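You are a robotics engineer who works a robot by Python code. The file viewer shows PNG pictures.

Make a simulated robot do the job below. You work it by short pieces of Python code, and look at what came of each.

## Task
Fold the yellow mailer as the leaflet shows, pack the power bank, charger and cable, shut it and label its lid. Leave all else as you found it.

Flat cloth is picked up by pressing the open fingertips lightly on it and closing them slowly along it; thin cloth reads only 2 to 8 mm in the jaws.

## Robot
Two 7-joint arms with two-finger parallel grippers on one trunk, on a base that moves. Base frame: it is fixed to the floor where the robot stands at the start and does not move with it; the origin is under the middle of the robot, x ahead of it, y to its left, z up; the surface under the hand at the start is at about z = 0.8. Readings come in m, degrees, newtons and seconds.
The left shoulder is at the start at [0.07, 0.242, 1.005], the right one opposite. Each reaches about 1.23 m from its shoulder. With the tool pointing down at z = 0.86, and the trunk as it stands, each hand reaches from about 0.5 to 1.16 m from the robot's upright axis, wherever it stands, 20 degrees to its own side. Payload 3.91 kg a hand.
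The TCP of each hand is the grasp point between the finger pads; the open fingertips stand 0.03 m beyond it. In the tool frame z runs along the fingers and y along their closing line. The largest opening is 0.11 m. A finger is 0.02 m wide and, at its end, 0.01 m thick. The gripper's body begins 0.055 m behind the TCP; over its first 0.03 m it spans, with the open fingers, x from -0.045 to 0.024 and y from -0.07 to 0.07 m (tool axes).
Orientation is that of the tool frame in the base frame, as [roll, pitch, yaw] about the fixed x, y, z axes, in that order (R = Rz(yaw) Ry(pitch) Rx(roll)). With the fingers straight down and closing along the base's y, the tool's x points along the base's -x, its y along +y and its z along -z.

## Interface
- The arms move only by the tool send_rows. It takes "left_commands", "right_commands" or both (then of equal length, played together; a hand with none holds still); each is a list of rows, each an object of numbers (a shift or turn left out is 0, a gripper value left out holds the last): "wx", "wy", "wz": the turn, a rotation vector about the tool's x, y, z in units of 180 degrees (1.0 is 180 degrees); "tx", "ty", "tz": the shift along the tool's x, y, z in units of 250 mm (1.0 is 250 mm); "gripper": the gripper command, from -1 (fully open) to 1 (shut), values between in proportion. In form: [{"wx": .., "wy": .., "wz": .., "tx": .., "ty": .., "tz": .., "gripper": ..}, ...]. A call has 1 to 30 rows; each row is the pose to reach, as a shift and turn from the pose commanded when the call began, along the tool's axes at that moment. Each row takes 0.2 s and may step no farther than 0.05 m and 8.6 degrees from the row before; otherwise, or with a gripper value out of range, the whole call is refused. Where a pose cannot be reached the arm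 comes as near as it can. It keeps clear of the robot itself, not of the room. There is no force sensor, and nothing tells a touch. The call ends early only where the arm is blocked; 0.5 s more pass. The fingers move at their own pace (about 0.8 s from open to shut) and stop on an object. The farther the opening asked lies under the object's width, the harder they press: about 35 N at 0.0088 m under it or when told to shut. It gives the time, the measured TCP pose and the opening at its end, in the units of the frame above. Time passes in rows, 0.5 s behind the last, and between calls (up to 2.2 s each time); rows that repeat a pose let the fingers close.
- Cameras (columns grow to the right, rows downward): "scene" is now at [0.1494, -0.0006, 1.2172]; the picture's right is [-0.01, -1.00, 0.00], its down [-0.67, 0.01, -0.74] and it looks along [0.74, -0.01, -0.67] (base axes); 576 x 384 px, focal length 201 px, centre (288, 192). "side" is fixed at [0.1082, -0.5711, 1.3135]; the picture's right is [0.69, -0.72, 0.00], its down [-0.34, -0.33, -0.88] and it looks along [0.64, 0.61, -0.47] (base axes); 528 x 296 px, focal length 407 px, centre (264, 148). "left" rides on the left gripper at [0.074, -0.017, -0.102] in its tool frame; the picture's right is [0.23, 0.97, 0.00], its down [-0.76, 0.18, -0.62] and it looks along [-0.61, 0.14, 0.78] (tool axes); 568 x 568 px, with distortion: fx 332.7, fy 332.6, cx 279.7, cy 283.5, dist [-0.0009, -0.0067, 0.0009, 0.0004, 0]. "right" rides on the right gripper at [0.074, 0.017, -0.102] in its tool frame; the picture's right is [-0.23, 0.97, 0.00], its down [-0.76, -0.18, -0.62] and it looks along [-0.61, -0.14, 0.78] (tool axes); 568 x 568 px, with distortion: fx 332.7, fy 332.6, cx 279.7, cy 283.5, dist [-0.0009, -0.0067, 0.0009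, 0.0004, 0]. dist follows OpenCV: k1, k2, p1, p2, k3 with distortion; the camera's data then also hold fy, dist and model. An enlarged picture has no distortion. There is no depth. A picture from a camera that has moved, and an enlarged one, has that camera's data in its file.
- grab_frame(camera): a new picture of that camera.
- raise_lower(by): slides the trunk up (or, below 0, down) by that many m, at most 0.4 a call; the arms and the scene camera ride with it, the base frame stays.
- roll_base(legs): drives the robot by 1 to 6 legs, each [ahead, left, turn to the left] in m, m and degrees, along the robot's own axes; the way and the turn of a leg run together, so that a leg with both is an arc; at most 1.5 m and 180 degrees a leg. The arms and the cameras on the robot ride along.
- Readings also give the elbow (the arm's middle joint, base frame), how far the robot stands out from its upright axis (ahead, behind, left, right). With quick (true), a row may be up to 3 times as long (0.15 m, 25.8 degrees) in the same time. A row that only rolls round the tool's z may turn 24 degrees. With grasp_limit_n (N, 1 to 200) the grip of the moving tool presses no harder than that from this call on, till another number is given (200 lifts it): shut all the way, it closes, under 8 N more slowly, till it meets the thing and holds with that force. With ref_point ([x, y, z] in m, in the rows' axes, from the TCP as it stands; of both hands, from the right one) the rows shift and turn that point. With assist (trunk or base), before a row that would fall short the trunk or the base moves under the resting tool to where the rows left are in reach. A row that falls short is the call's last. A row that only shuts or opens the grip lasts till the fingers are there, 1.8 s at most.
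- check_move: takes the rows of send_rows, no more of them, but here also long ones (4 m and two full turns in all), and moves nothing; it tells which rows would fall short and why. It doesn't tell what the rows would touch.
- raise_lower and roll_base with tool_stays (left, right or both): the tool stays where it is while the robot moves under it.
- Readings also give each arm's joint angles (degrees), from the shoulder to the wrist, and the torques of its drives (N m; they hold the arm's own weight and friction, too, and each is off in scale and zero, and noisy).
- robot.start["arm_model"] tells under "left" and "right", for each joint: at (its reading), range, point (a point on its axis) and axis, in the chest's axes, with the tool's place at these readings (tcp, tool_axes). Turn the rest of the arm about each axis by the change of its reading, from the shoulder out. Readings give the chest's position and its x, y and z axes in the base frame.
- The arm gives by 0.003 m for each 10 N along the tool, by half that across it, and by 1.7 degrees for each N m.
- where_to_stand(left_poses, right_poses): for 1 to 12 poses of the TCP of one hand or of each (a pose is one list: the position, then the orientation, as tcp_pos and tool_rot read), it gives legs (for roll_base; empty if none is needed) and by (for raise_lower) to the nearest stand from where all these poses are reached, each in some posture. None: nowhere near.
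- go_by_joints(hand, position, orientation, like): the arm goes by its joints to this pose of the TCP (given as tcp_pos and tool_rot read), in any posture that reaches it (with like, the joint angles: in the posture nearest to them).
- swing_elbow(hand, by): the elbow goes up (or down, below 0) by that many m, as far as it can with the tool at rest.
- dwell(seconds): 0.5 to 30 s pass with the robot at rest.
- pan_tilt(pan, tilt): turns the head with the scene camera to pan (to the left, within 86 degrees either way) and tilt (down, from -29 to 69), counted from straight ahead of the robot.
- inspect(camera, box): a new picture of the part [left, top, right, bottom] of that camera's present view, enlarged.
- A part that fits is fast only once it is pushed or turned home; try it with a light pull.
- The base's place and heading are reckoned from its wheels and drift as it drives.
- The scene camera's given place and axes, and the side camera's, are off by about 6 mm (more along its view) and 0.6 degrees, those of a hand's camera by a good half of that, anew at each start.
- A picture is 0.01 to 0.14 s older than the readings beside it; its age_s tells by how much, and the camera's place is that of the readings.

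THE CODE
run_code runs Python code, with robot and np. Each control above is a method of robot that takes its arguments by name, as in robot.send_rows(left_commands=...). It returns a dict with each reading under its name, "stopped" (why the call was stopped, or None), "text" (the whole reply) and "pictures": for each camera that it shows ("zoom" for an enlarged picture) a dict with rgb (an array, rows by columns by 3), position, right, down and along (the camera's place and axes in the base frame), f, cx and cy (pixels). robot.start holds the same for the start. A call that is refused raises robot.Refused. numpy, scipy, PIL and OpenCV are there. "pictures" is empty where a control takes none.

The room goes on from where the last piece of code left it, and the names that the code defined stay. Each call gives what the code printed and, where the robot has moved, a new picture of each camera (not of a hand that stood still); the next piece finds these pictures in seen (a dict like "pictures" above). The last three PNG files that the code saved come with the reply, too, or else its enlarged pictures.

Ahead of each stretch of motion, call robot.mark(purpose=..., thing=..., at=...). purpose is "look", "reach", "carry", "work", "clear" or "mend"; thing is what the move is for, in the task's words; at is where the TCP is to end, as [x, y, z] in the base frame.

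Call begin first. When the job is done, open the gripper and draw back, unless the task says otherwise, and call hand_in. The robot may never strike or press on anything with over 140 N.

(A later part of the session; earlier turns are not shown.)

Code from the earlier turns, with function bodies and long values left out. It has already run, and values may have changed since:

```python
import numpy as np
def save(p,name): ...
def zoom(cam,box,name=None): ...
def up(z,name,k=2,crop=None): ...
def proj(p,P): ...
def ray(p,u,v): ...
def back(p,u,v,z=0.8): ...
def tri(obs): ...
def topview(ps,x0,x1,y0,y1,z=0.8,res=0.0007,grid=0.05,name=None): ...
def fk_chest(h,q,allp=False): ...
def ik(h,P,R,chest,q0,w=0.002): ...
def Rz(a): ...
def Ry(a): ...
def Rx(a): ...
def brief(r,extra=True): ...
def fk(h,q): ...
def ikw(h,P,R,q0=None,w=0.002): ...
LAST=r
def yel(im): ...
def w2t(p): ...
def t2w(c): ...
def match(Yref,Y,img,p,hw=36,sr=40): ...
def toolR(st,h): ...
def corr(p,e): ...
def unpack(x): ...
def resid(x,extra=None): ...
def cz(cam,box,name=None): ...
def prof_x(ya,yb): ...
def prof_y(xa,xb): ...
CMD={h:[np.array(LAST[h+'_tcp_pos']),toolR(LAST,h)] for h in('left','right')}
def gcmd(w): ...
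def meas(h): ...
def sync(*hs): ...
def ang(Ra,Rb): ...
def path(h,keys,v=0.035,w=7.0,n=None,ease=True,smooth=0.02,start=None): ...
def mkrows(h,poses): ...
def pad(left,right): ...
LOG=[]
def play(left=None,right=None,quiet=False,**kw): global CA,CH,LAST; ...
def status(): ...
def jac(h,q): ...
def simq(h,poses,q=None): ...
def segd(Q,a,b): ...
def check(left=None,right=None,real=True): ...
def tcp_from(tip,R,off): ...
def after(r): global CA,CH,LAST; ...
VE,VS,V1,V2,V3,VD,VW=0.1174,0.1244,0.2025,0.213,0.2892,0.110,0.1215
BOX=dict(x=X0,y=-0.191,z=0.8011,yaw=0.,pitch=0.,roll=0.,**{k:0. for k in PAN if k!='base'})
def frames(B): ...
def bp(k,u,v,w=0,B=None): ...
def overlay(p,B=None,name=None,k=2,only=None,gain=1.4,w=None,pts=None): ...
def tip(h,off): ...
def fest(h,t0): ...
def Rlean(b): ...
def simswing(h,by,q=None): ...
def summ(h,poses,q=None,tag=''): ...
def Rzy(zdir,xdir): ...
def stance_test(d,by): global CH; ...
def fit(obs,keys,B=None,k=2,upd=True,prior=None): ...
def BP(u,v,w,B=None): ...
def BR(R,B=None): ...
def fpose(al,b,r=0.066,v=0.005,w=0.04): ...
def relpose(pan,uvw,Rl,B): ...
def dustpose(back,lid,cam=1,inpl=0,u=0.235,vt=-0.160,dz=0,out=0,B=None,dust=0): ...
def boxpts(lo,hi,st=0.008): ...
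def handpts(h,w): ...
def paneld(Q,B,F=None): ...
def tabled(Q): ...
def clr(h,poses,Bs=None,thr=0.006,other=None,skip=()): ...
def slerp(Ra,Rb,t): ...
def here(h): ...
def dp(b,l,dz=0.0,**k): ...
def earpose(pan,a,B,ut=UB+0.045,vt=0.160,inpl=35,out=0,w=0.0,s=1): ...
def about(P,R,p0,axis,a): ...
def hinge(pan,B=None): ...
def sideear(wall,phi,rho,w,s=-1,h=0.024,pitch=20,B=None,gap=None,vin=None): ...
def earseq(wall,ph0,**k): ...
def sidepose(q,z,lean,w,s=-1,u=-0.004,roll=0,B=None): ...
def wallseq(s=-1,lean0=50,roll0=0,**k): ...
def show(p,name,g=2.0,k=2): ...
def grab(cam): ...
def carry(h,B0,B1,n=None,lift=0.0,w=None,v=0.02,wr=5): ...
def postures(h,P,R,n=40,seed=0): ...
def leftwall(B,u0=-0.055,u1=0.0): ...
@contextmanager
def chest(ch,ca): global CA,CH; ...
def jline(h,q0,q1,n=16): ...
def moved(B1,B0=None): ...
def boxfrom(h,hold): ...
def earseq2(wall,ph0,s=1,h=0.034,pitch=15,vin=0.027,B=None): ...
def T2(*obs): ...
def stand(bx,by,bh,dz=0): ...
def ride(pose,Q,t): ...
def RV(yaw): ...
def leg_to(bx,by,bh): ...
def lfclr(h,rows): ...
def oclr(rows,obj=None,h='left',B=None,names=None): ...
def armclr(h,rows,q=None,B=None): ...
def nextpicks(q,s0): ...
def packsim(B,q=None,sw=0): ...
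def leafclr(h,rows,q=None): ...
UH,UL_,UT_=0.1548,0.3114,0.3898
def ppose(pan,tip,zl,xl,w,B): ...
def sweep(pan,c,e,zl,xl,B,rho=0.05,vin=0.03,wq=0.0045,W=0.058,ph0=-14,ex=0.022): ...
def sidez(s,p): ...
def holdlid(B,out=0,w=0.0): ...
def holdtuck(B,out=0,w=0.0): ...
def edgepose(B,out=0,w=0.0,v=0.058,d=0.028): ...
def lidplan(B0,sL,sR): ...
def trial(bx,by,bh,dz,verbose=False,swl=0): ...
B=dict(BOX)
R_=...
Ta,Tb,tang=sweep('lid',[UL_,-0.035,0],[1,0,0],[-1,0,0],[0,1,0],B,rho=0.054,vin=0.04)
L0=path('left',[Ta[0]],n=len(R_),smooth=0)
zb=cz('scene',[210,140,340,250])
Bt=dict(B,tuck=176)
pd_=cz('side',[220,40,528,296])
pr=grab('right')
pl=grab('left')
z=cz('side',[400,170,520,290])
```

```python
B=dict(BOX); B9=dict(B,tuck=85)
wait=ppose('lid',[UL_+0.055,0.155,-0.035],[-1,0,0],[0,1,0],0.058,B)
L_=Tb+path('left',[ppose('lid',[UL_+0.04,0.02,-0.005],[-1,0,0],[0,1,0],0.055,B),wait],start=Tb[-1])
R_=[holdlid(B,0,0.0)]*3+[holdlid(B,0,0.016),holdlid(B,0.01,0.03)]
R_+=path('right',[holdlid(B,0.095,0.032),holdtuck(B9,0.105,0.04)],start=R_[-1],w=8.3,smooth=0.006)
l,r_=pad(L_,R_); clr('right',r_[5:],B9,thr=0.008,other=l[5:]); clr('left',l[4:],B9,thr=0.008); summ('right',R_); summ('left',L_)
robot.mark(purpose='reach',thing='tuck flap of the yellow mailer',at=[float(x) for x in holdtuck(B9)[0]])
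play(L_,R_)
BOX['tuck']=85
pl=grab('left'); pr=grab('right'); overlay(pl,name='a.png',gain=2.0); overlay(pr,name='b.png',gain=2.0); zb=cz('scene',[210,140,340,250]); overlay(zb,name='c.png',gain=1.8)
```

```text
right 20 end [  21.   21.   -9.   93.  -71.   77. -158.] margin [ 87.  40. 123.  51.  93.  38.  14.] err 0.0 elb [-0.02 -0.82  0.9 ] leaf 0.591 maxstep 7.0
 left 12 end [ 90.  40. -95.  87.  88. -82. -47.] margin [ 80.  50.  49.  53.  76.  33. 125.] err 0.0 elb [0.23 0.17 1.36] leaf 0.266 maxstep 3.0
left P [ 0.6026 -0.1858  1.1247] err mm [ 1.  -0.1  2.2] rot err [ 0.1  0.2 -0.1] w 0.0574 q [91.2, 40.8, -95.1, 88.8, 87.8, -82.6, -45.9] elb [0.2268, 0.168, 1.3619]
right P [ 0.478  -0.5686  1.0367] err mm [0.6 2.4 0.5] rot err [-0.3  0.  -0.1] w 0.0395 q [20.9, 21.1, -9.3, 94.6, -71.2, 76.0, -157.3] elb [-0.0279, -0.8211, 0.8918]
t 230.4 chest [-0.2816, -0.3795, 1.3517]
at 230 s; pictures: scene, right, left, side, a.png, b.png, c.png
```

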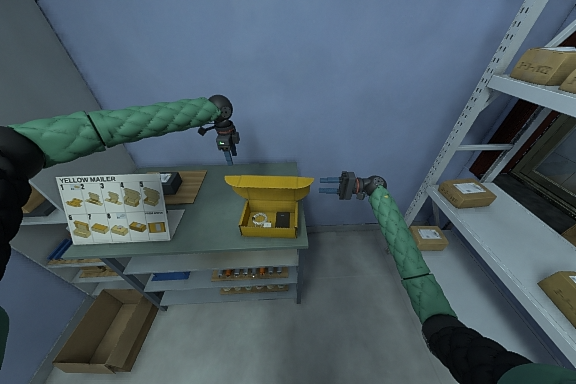

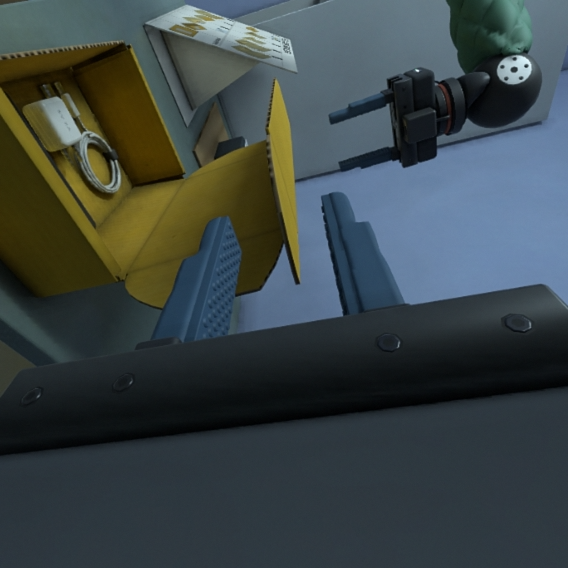

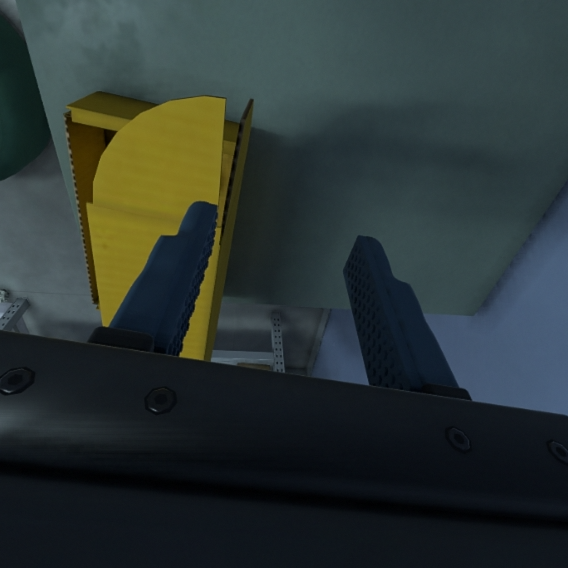

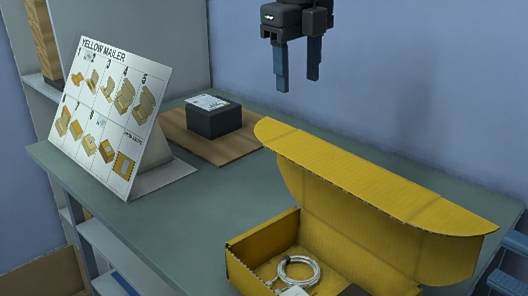

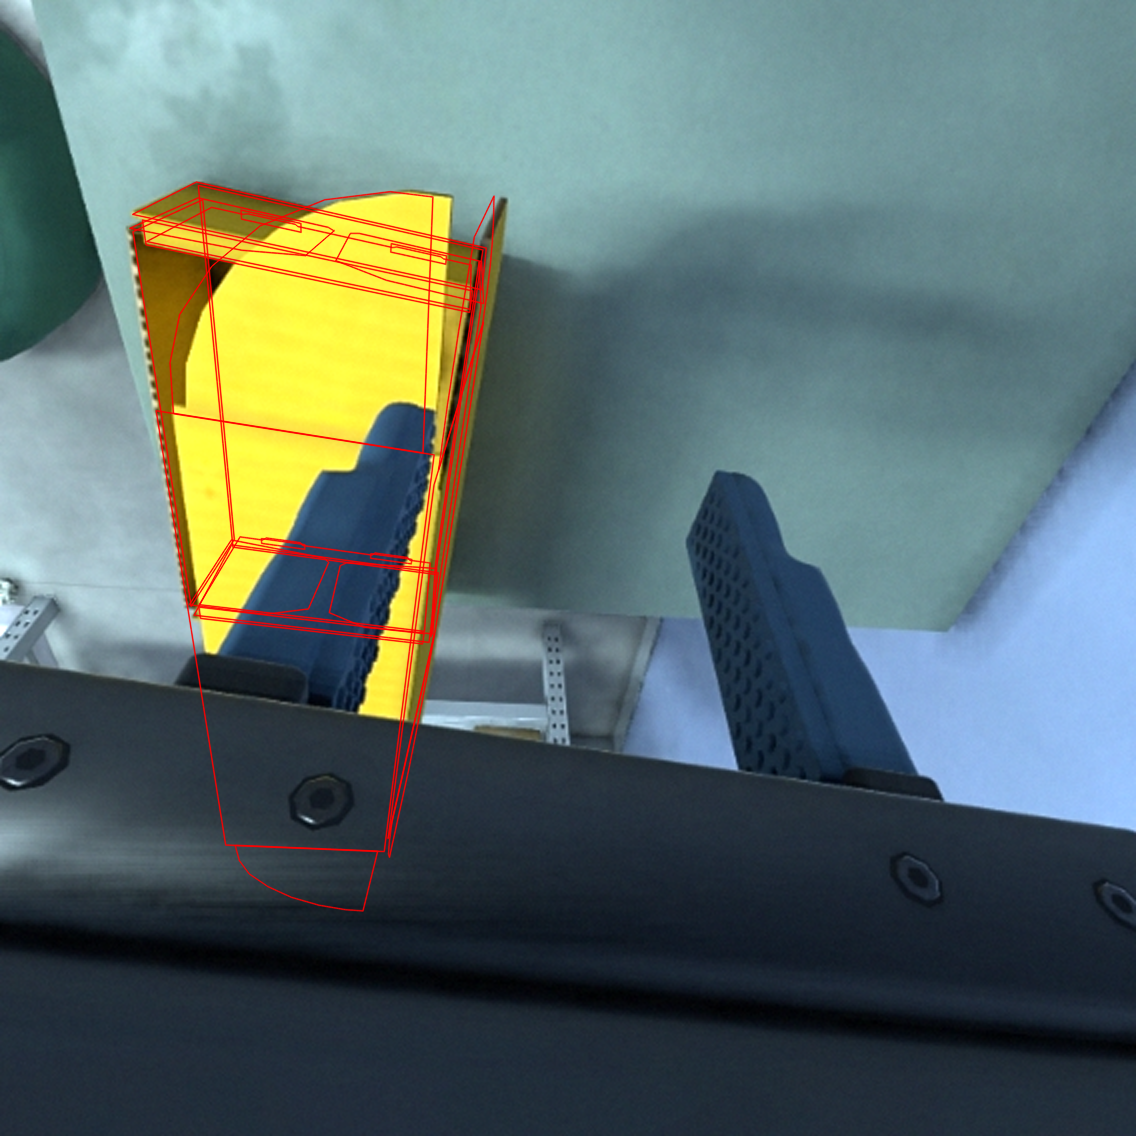

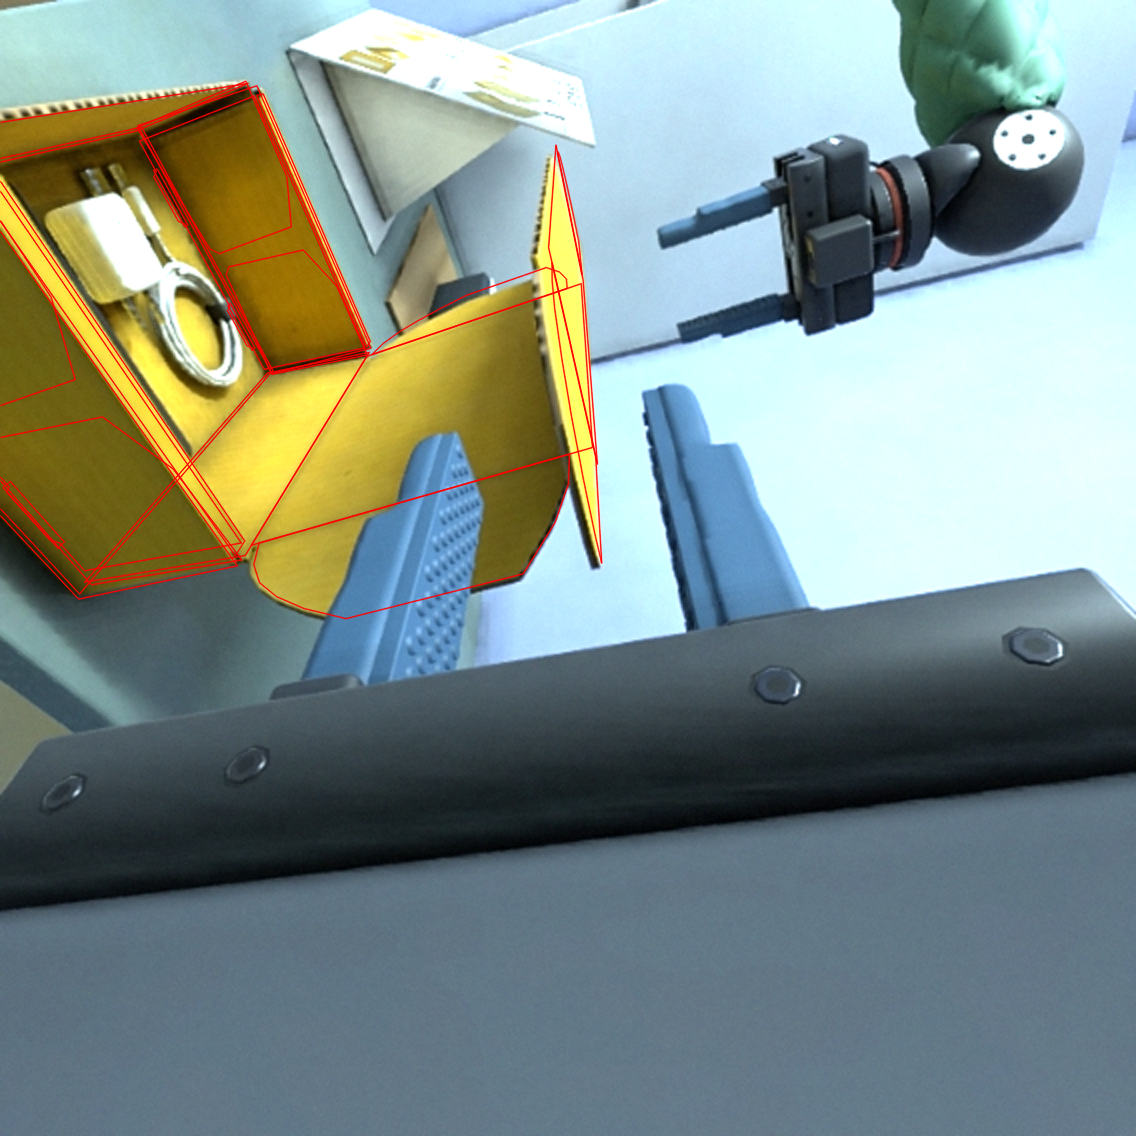

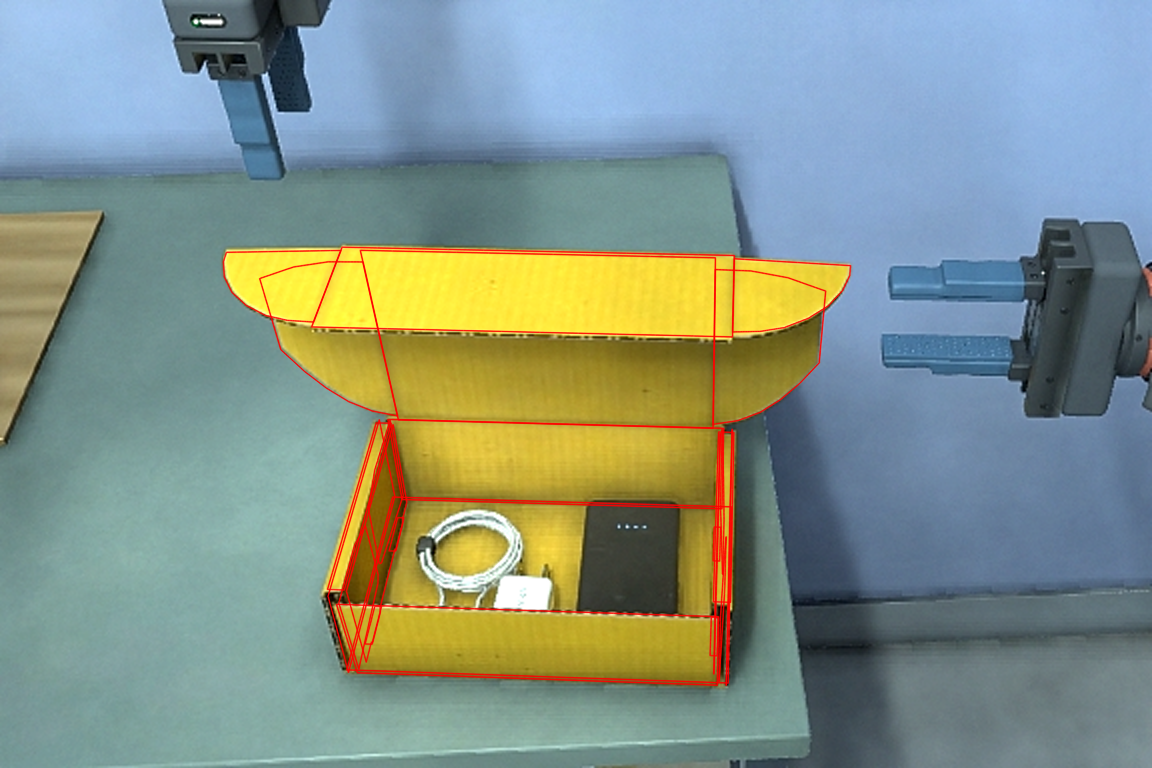

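```python
obs=[(pl,'wingL',(0.3193,0.192),(451,197)),(pl,'tuck',(UT_,0.1215),(173,405)),(pl,'dustL',(0.2858,0.179,0),(503,200)),(pl,'outL',(-0.078,0.2025,0),(134,214)),(pl,'base',(-0.078,0.1244,0),(197,183)),
(pr,'wingR',(0.3193,-0.192,0),(598,567)),(pr,'tuck',(UT_,0.1215,0),(553,153)),(pr,'dustR',(0.2858,-0.179,0),(523,577)),(pr,'outR',(0.0786,-0.2025,0),(240,564)),(pr,'base',(0.0786,-0.1244,0),(80,598)),
(zb,'wingL',(0.3193,0.192),(225,249)),(zb,'wingR',(0.3193,-0.192),(852,265)),(zb,'tuck',(UT_,0.1215),(311,328)),(zb,'tuck',(UT_,-0.1215),(732,339)),(zb,'base',(-0.078,0.1244,0),(343,671)),(zb,'base',(-0.078,-0.1244,0),(728,685))]
fit(obs,['x','y','yaw','lid','tuck'])
B=dict(BOX); LEAN=17.0; TO=16.0
R_=path('right',[holdtuck(B,0.05,0.034),holdtuck(B,0,0.024)],v=0.028,smooth=0)+[holdtuck(B,0,0.008),holdtuck(B,0,0.0),holdtuck(B,0,0.0)]
def pressed(pose,B,d): return (pose[0]-frames(B)['lid'][0][:,0]*d,pose[1],pose[2])
O_=[];Bs=[]
for f in np.linspace(0,1,10)[1:]:
    Bi=dict(B,lid=B['lid']+(LEAN-B['lid'])*min(1,f*1.6),tuck=B['tuck']+(TO-B['tuck'])*f); Bs.append(Bi); O_.append(pressed(holdtuck(Bi),Bi,0.0012*min(1,2*f)))
clr('right',R_,thr=0.004); clr('right',O_,Bs,thr=0.004,skip=('f:tuck','f:wingR')); summ('right',R_+O_)
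for Bi in Bs[::2]: clr('left',[(CMD['left'][0],CMD['left'][1],0.058)],Bi,thr=0.015)
print([round(ang(a[1],b[1]),1) for a,b in zip(R_[-1:]+O_,O_)])
```

```text
{'x': (0.4886, 0.0002), 'y': (-0.3279, 0.0001), 'yaw': (-6.0751, 0.0563), 'lid': (5.8017, 0.1073), 'tuck': (88.1309, 0.2734)} res mm [ 1.   0.7 10.9  0.8  1.6  0.3  1.2  1.4  0.7  1.7  0.4  3.   0.9  1.9  0.6  2.1]
right 5 body:wingR 3
right 6 f+:tuck 3; f+:wingR 3; f-:tuck 3; f-:wingR 3; body:wingR 3
right 7 f+:tuck -1; f+:wingR -1; f-:tuck -1; f-:wingR -1; body:wingR 3
right 8 f+:tuck -1; f+:wingR -1; f-:tuck -1; f-:wingR -1; body:wingR 3
right 0 body:wingR 3
right 1 body:wingR 3
right 2 body:wingR 3
right 3 body:wingR 3
right 4 body:wingR 3
right 5 body:wingR 2
right 6 body:wingR 2
right 7 body:wingR 2
right 8 body:wingR 2
 right 18 end [ 26.  19. -19.  96. -74.  66. -94.] margin [ 87.  38. 128.  46.  87.  39.  13.] err 0.0 elb [ 0.02 -0.8   0.9 ] leaf 0.592 maxstep 8.0
[np.float64(6.0), np.float64(6.0), np.float64(6.0), np.float64(6.0), np.float64(6.0), np.float64(6.8), np.float64(8.0), np.float64(8.0), np.float64(8.0)]
at 230 s; pictures: none, as the robot has not moved
```

```python
obs[2]=(pl,'dustL',(0.2218,0.179,0),(503,200)); fit(obs,['x','y','yaw','lid','tuck'])
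B=dict(BOX); TREST=B['tuck']
R_=path('right',[holdtuck(B,0.05,0.034),holdtuck(B,0,0.024)],v=0.028,smooth=0)+[holdtuck(B,0,0.008),holdtuck(B,0,0.0),holdtuck(B,0,0.0)]
O_=[]
for f in np.linspace(0,1,10)[1:]:
    Bi=dict(B,lid=B['lid']+(LEAN-B['lid'])*min(1,f*1.6),tuck=B['tuck']+(TO-B['tuck'])*f); O_.append(pressed(holdtuck(Bi),Bi,0.0012*min(1,2*f)))
robot.mark(purpose='work',thing='tuck flap of the yellow mailer',at=[float(x) for x in O_[-1][0]])
play(right=R_+O_); print(LAST['right_joint torques'])
BOX.update(lid=LEAN,tuck=TO)
pl=grab('left'); pr=grab('right'); overlay(pl,name='a.png',gain=2.0); overlay(pr,name='b.png',gain=2.0); zb=cz('scene',[210,140,340,250]); overlay(zb,name='c.png',gain=1.8)
```

```text
{'x': (0.4883, 0.0002), 'y': (-0.329, 0.0001), 'yaw': (-6.2834, 0.0554), 'lid': (6.0388, 0.1072), 'tuck': (87.6931, 0.274)} res mm [0.7 0.5 2.3 0.9 1.3 0.2 1.  0.9 0.8 0.7 1.6 1.3 1.1 0.7 1.5 1.4]
left P [ 0.6028 -0.1856  1.1243] err mm [1.2 0.1 1.8] rot err [ 0.1  0.2 -0.1] w 0.0574 q [91.2, 40.8, -95.1, 88.8, 87.8, -82.6, -45.9] elb [0.2268, 0.168, 1.3619]
right P [ 0.4887 -0.4652  1.0786] err mm [0.8 0.6 1.5] rot err [ 0.1 -0.3 -0.2] w 0.0024 q [25.5, 19.1, -18.5, 97.5, -74.4, 66.1, -93.6] elb [0.0142, -0.8006, 0.9053]
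t 235.1 chest [-0.2825, -0.3794, 1.3532]
[27.46, 1.84, 8.92, 13.55, 0.14, 0.14, 0.58]
at 235 s; pictures: scene, right, side, a.png, b.png, c.png
```

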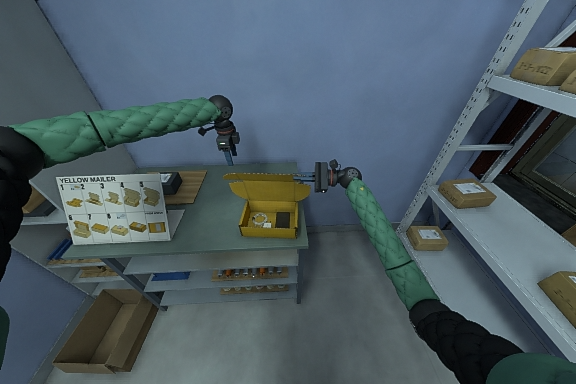

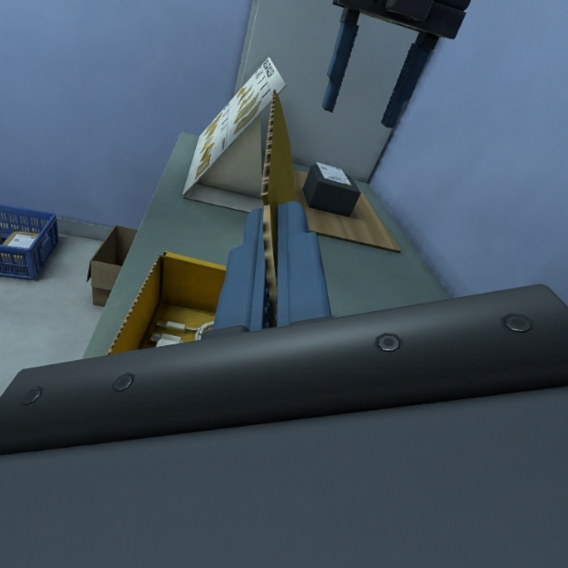

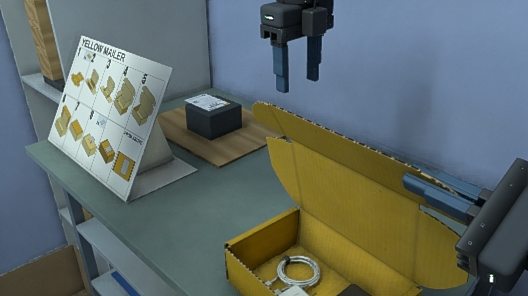

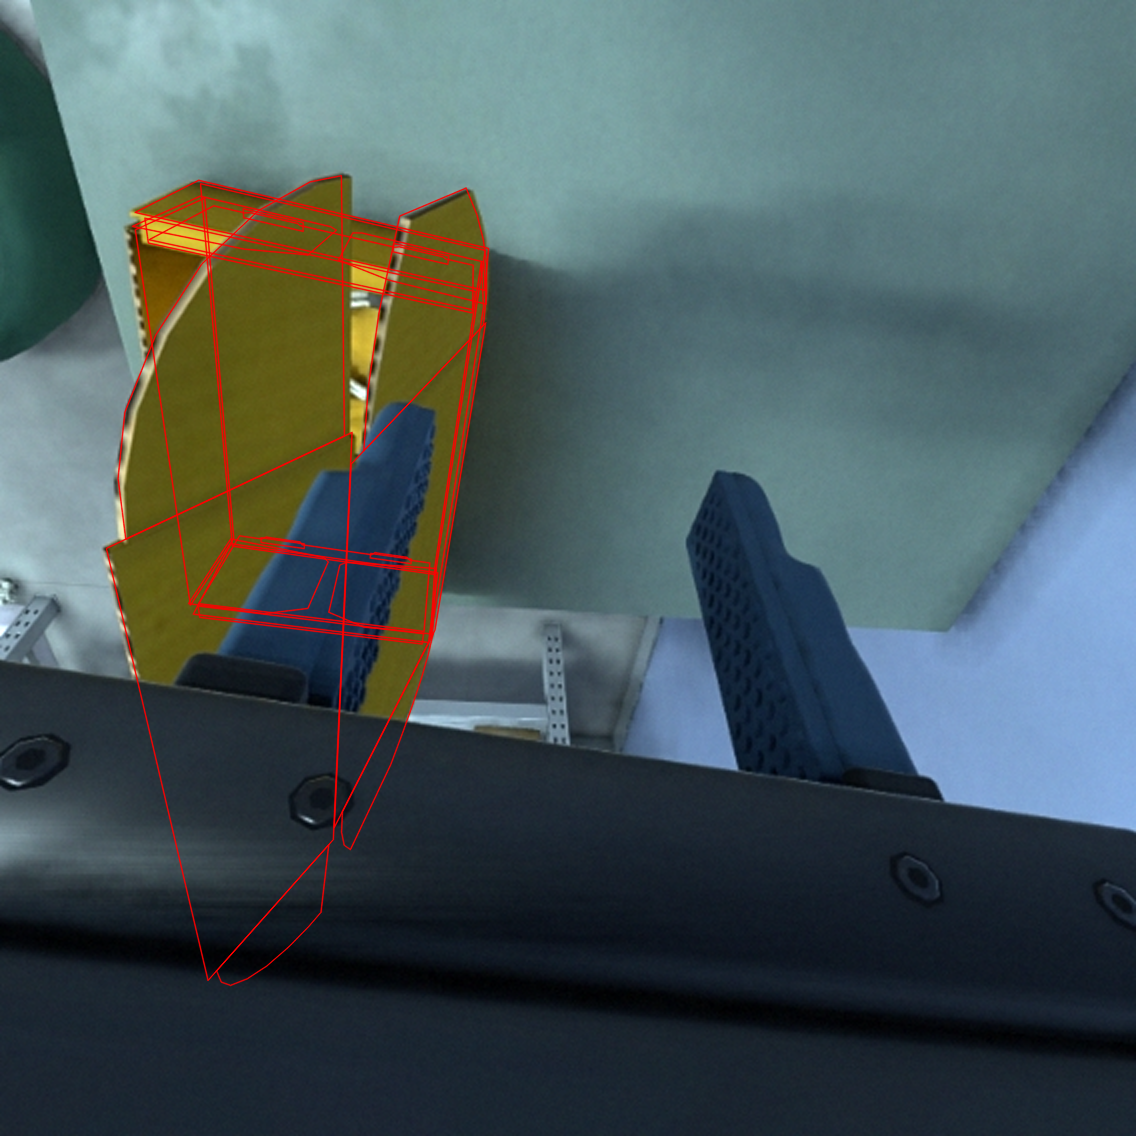

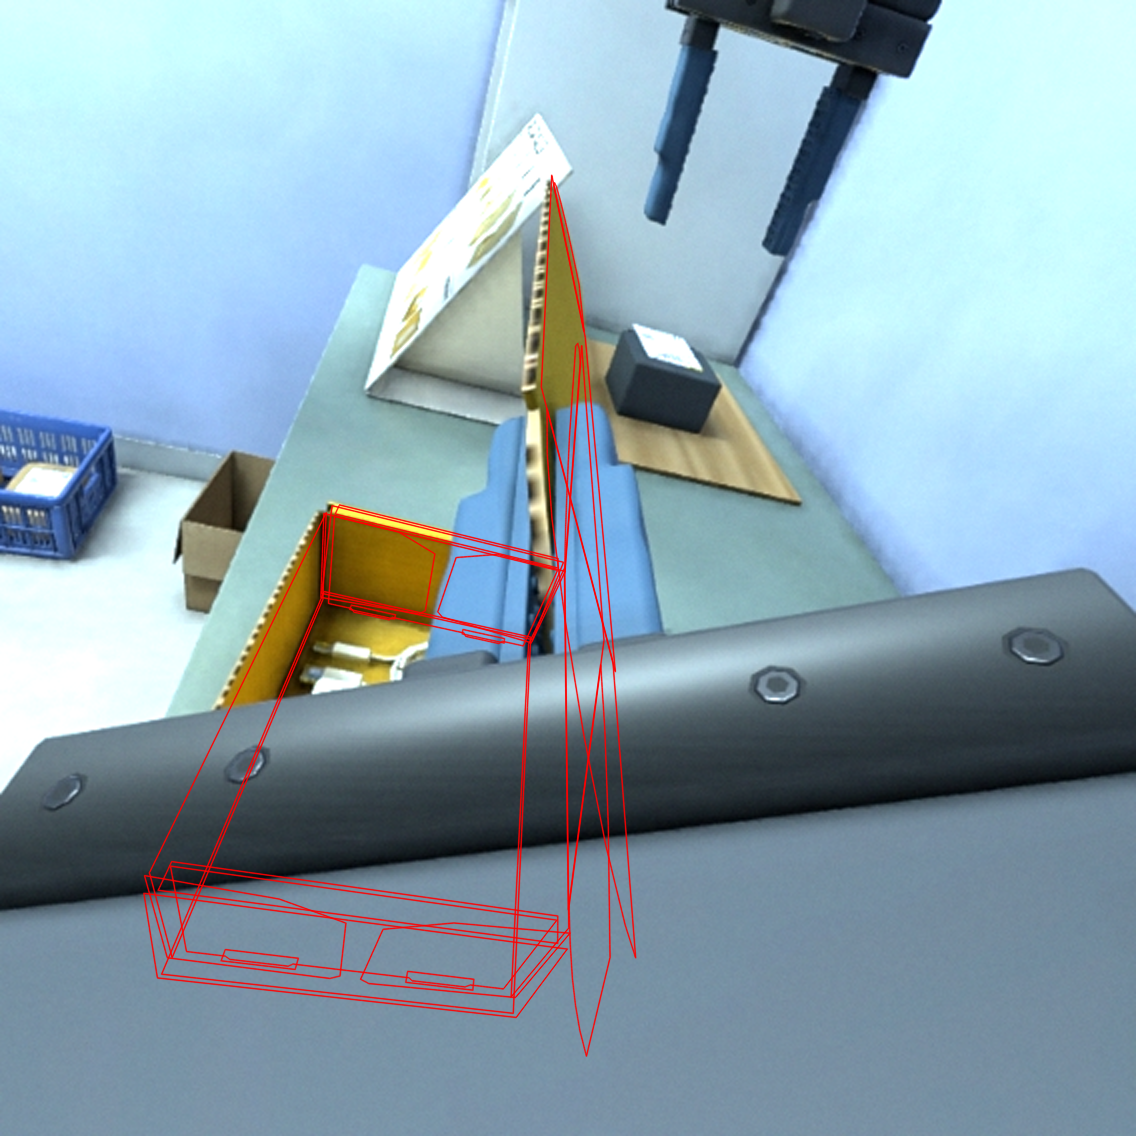

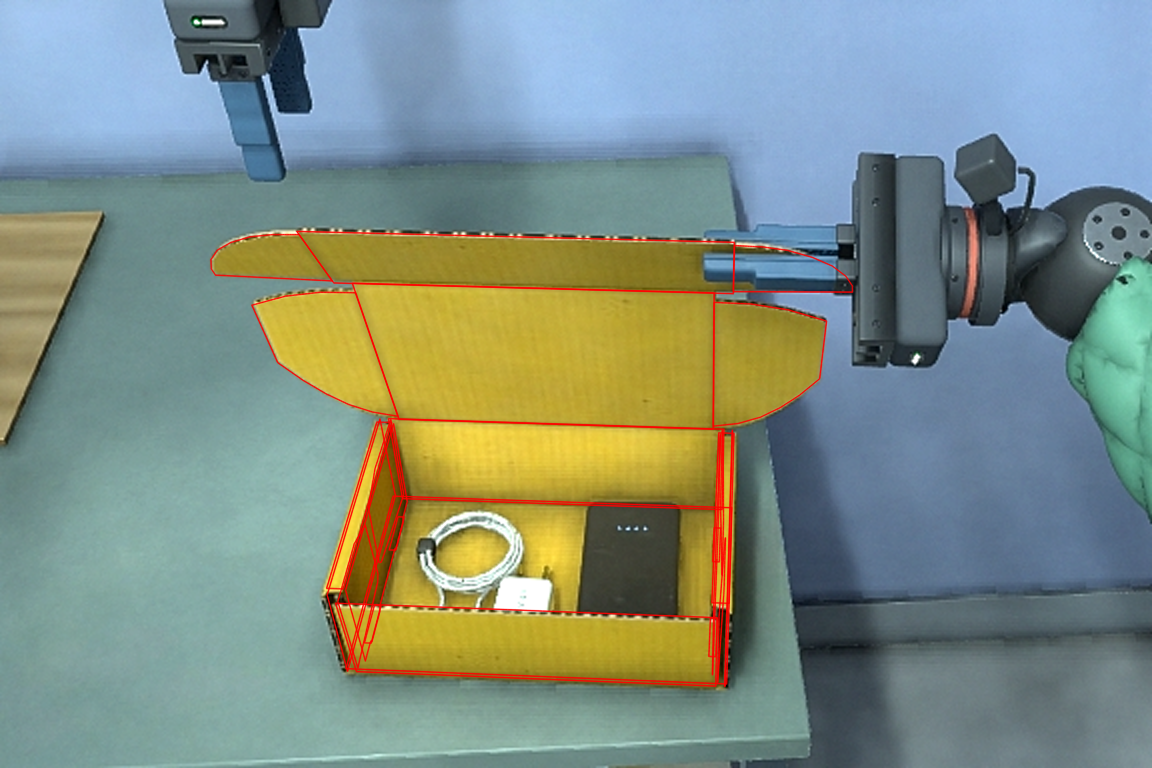

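```python
B=dict(BOX); Rhold=[(CMD['right'][0],CMD['right'][1],0.0)]
Wa,Wb,wang=sweep('tuck',[UL_+0.030,VW,0],[0,1,0],[-1,0,0],[0,1,0],B,rho=0.043,vin=0.025,ph0=-24,ex=0.034,wq=0.007,W=0.056)
L_=path('left',[ppose('tuck',[UL_+0.045,VW+0.04,-0.058],[-1,0,0],[0,1,0],0.056,B),Wa[0]],smooth=0.005)
clr('left',L_,thr=0.008); clr('left',Wa+Wb,[dict(B,wingL=a) for a in wang],thr=0.006,skip=('f:wingL',),other=Rhold); summ('left',L_+Wa+Wb); print(leafclr('left',L_+Wa+Wb))
F=frames(B)['tuck']
for P,R,w in Wa+Wb: print(np.round(F[0].T@(P+R[:,2]*0.03-F[1])-[UL_,VW,0],4),w)
```

```text
left 5 f-:wingL 5
left 10 f+:tuck 4
left 11 f+:tuck 1; f-:tuck 6
left 12 f+:tuck 1; f-:tuck 4
left 13 f+:tuck 1; f-:tuck 4
left 14 f+:tuck 1; f-:tuck 4
left 15 f+:tuck 6
 left 25 end [ 87.  53. -98. 113.  56. -65. -25.] margin [ 79.  64.  49.  31.  78.  35. 127.] err 0.0 elb [0.16 0.26 1.33] leaf 0.242 maxstep 7.0
(array([0.284, 0.315]), np.float64(0.226))
[ 0.03    0.0393 -0.0505] 0.056
[ 0.03    0.0427 -0.0377] 0.056
[ 0.03    0.0421 -0.0244] 0.056
[ 0.03    0.0375 -0.012 ] 0.056
[ 0.03    0.0293 -0.0016] 0.056
[0.03   0.0183 0.0059] 0.056
[0.03   0.0056 0.0096] 0.056
[ 0.03   -0.0073  0.0073] 0.056
[ 0.03   -0.0176  0.    ] 0.056
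[ 0.03  -0.021  0.009] 0.04
[ 0.03  -0.025  0.006] 0.022
[ 0.03   -0.025   0.0023] 0.009
[ 0.03   -0.025   0.0012] 0.007
[ 0.03   -0.025   0.0012] 0.007
[ 0.03   -0.025   0.0012] 0.007
[ 0.03   -0.023   0.0055] 0.025
[ 0.03  -0.016  0.008] 0.04
[0.03  0.003 0.009] 0.05
[0.03  0.034 0.009] 0.05
at 235 s; pictures: none, as the robot has not moved
```

```python
robot.mark(purpose='work',thing='left wing of the tuck flap',at=[float(x) for x in Wa[-1][0]])
play(L_+Wa[1:]); print('squeeze',LAST['left_gripper_width'])
pl=grab('left'); overlay(pl,dict(B,wingL=173),name='a.png',gain=2.0)
play(Wb+[ppose('tuck',[UL_+0.034,VW+0.05,0.005],[-1,0,0],[0,1,0],0.05,B)])
BOX['wingL']=90
pl=grab('left'); overlay(pl,name='b.png',gain=2.0); zb=cz('scene',[215,160,285,215]); overlay(zb,name='c.png',gain=1.8)
```

```text
left P [ 0.509  -0.2347  1.083 ] err mm [-0.5 -0.4  1. ] rot err [ 0.1 -0.1 -0.1] w 0.0119 q [86.8, 47.5, -97.7, 113.4, 54.9, -68.8, -20.5] elb [0.1845, 0.2219, 1.3277]
right P [ 0.4903 -0.4657  1.0788] err mm [2.4 0.1 1.7] rot err [ 0.2 -0.4 -0. ] w 0.0024 q [25.4, 19.0, -18.4, 97.1, -74.1, 66.3, -94.1] elb [0.0127, -0.7993, 0.9066]
t 239.5 chest [-0.2844, -0.3791, 1.3558]
squeeze 0.0119
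left P [ 0.5135 -0.1604  1.084 ] err mm [ 1.  -1.3  0.4] rot err [-0.  -0.2 -0.2] w 0.0505 q [87.8, 54.2, -98.3, 113.6, 56.9, -65.2, -26.5] elb [0.1402, 0.2633, 1.3344]
right P [ 0.4901 -0.4652  1.0788] err mm [2.2 0.6 1.7] rot err [ 0.2 -0.5  0. ] w 0.0024 q [25.6, 19.1, -18.4, 97.3, -74.1, 66.3, -93.8] elb [0.0162, -0.7946, 0.9018]
t 241.6 chest [-0.2852, -0.3788, 1.3524]
at 242 s; pictures: scene, left, side, a.png, b.png, c.png
```

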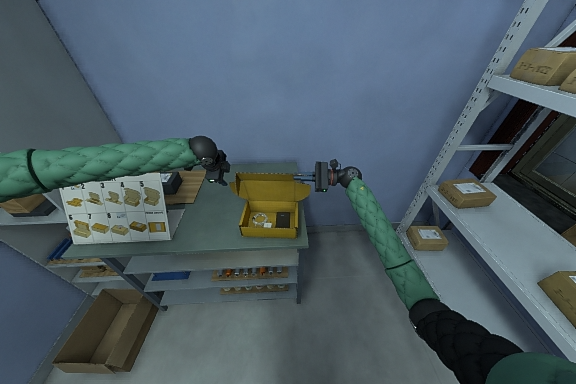

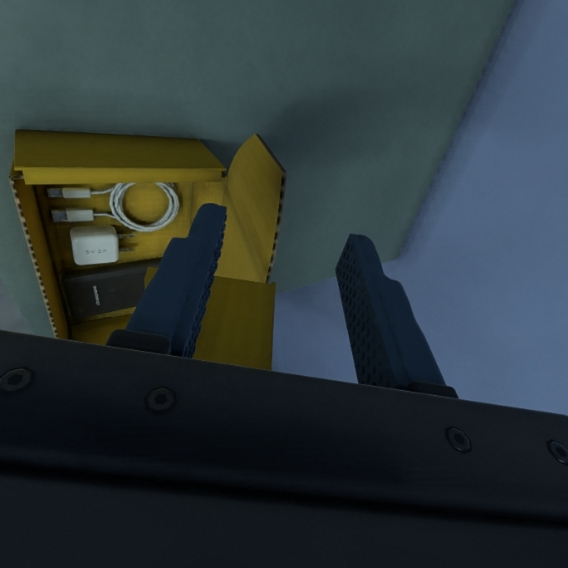

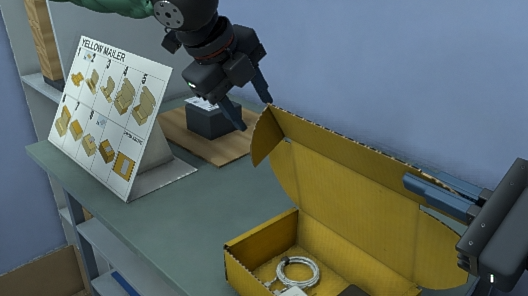

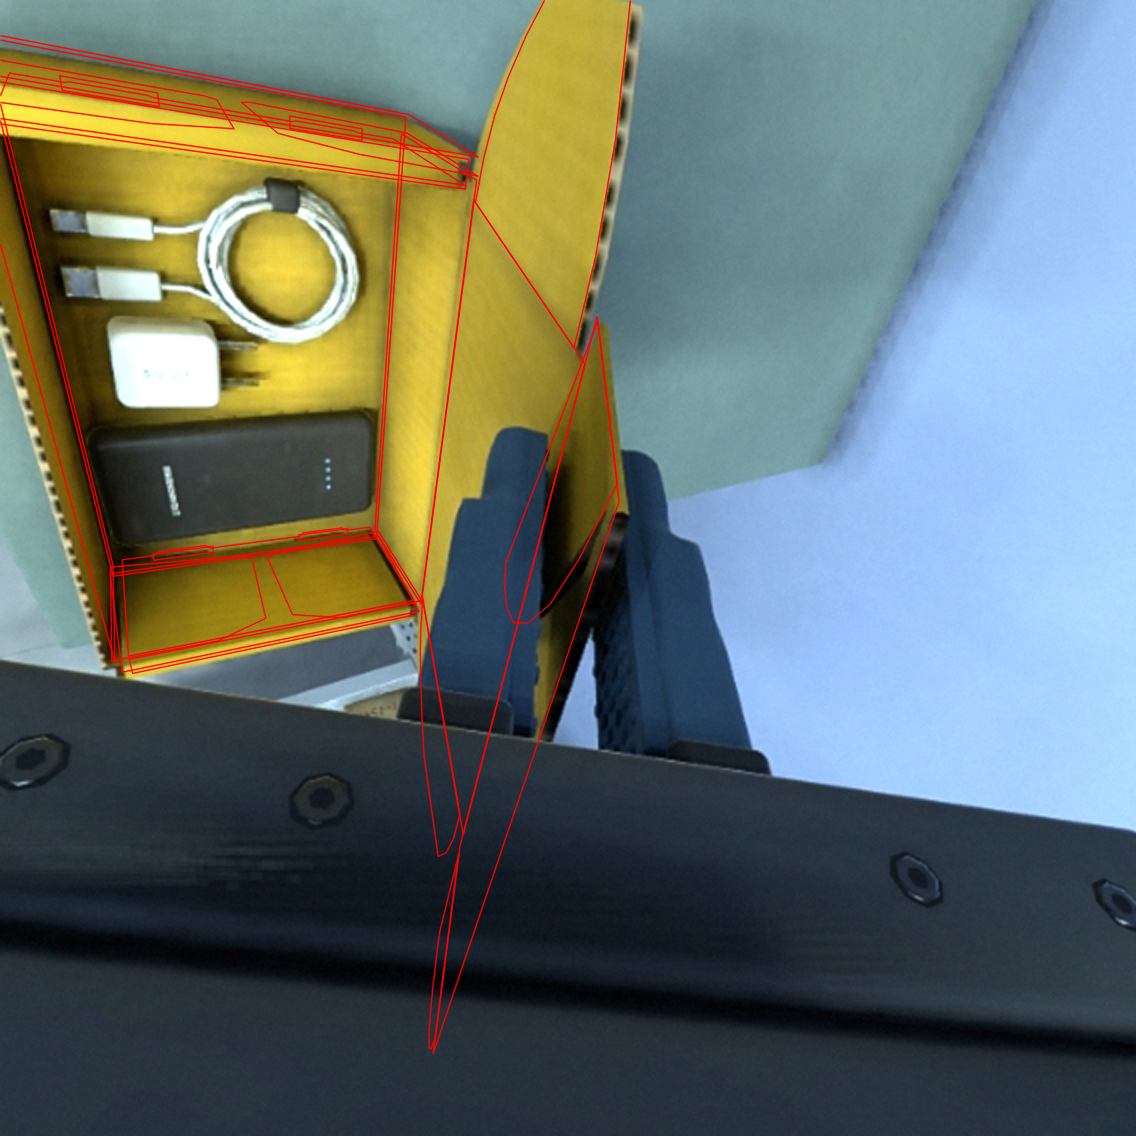

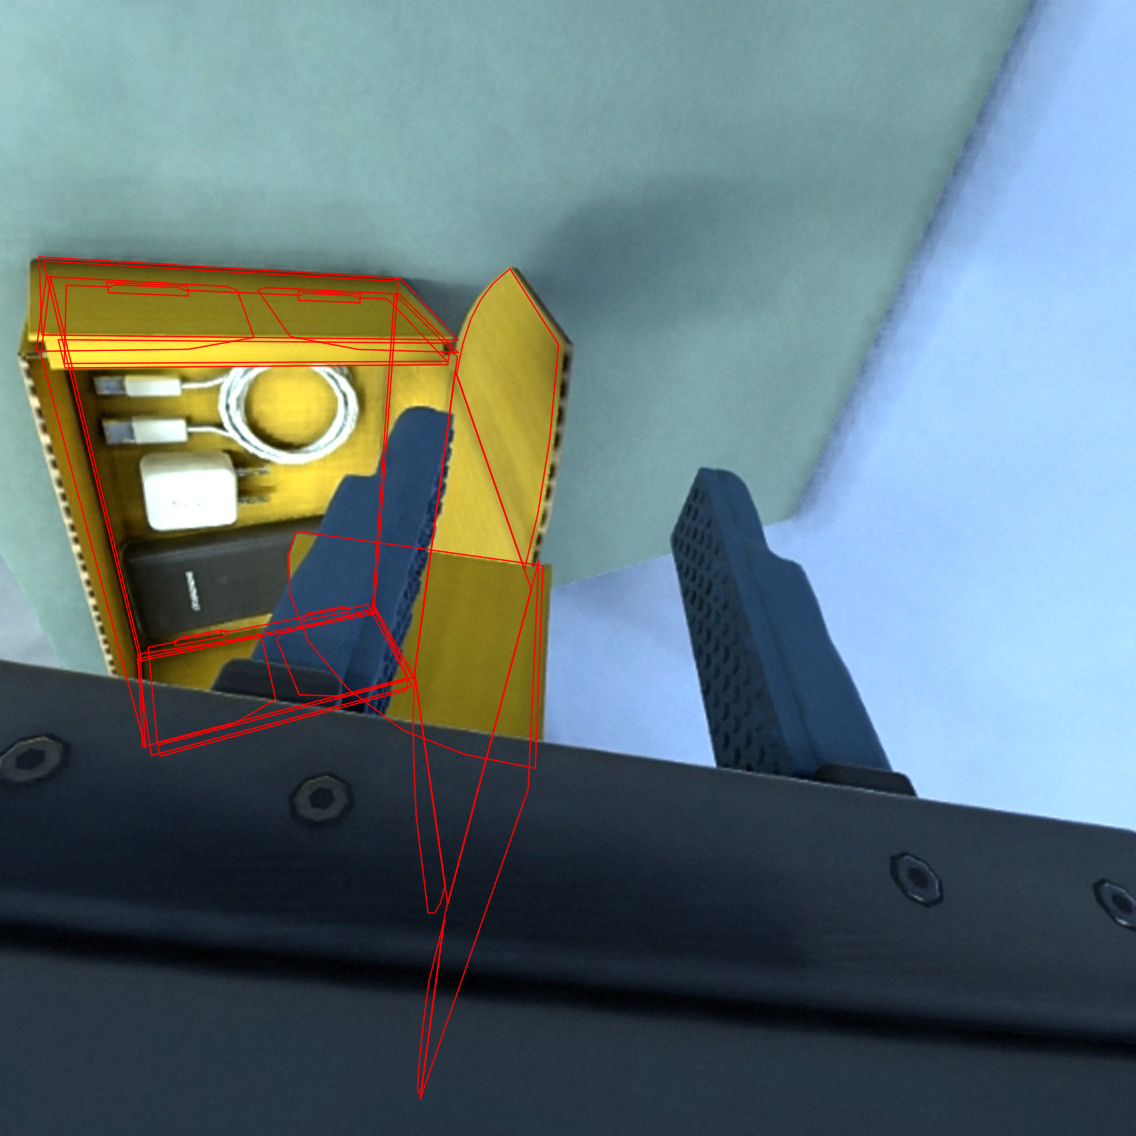

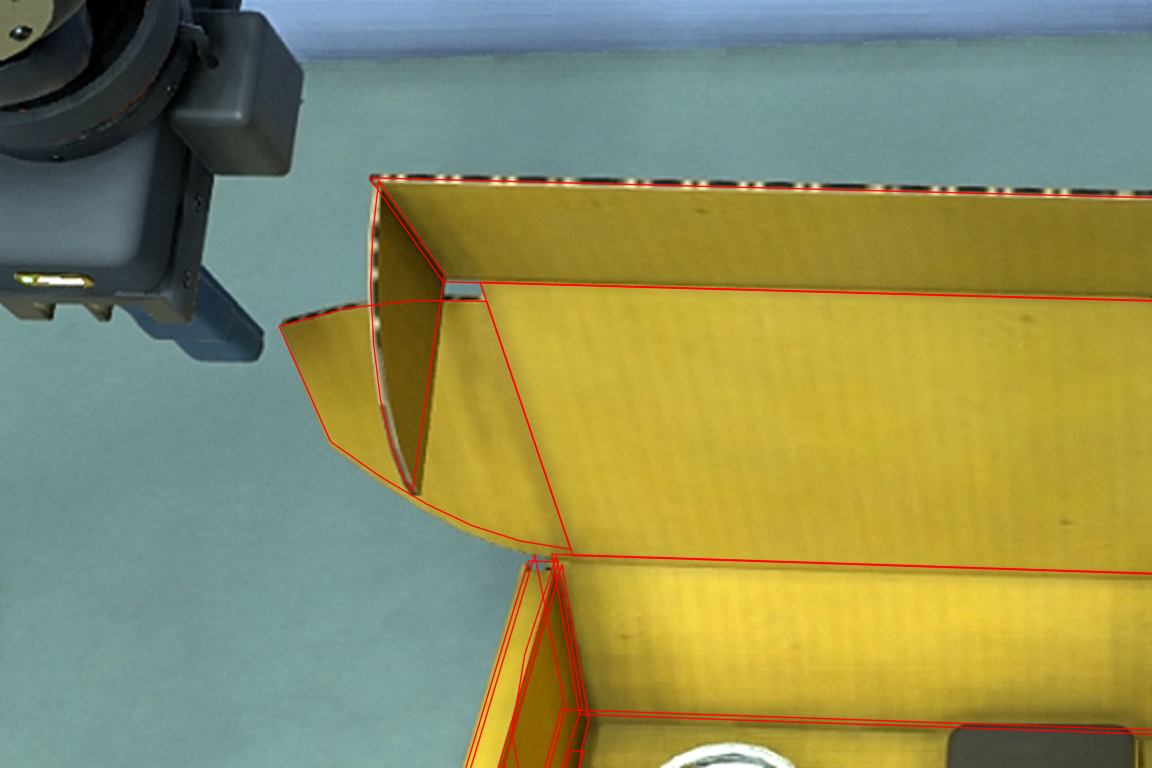

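```python
zw=cz('scene',[220,168,262,202]); overlay(zw,name='a.png',gain=1.8,only=['zz']); zl=cz('left',[130,230,300,400]); overlay(zl,name='b.png',gain=3.0,only=['zz']); zd=cz('side',[240,95,320,175]); overlay(zd,name='c.png',gain=1.8,only=['zz'])
```

```text
at 242 s; pictures: a.png, b.png, c.png
```

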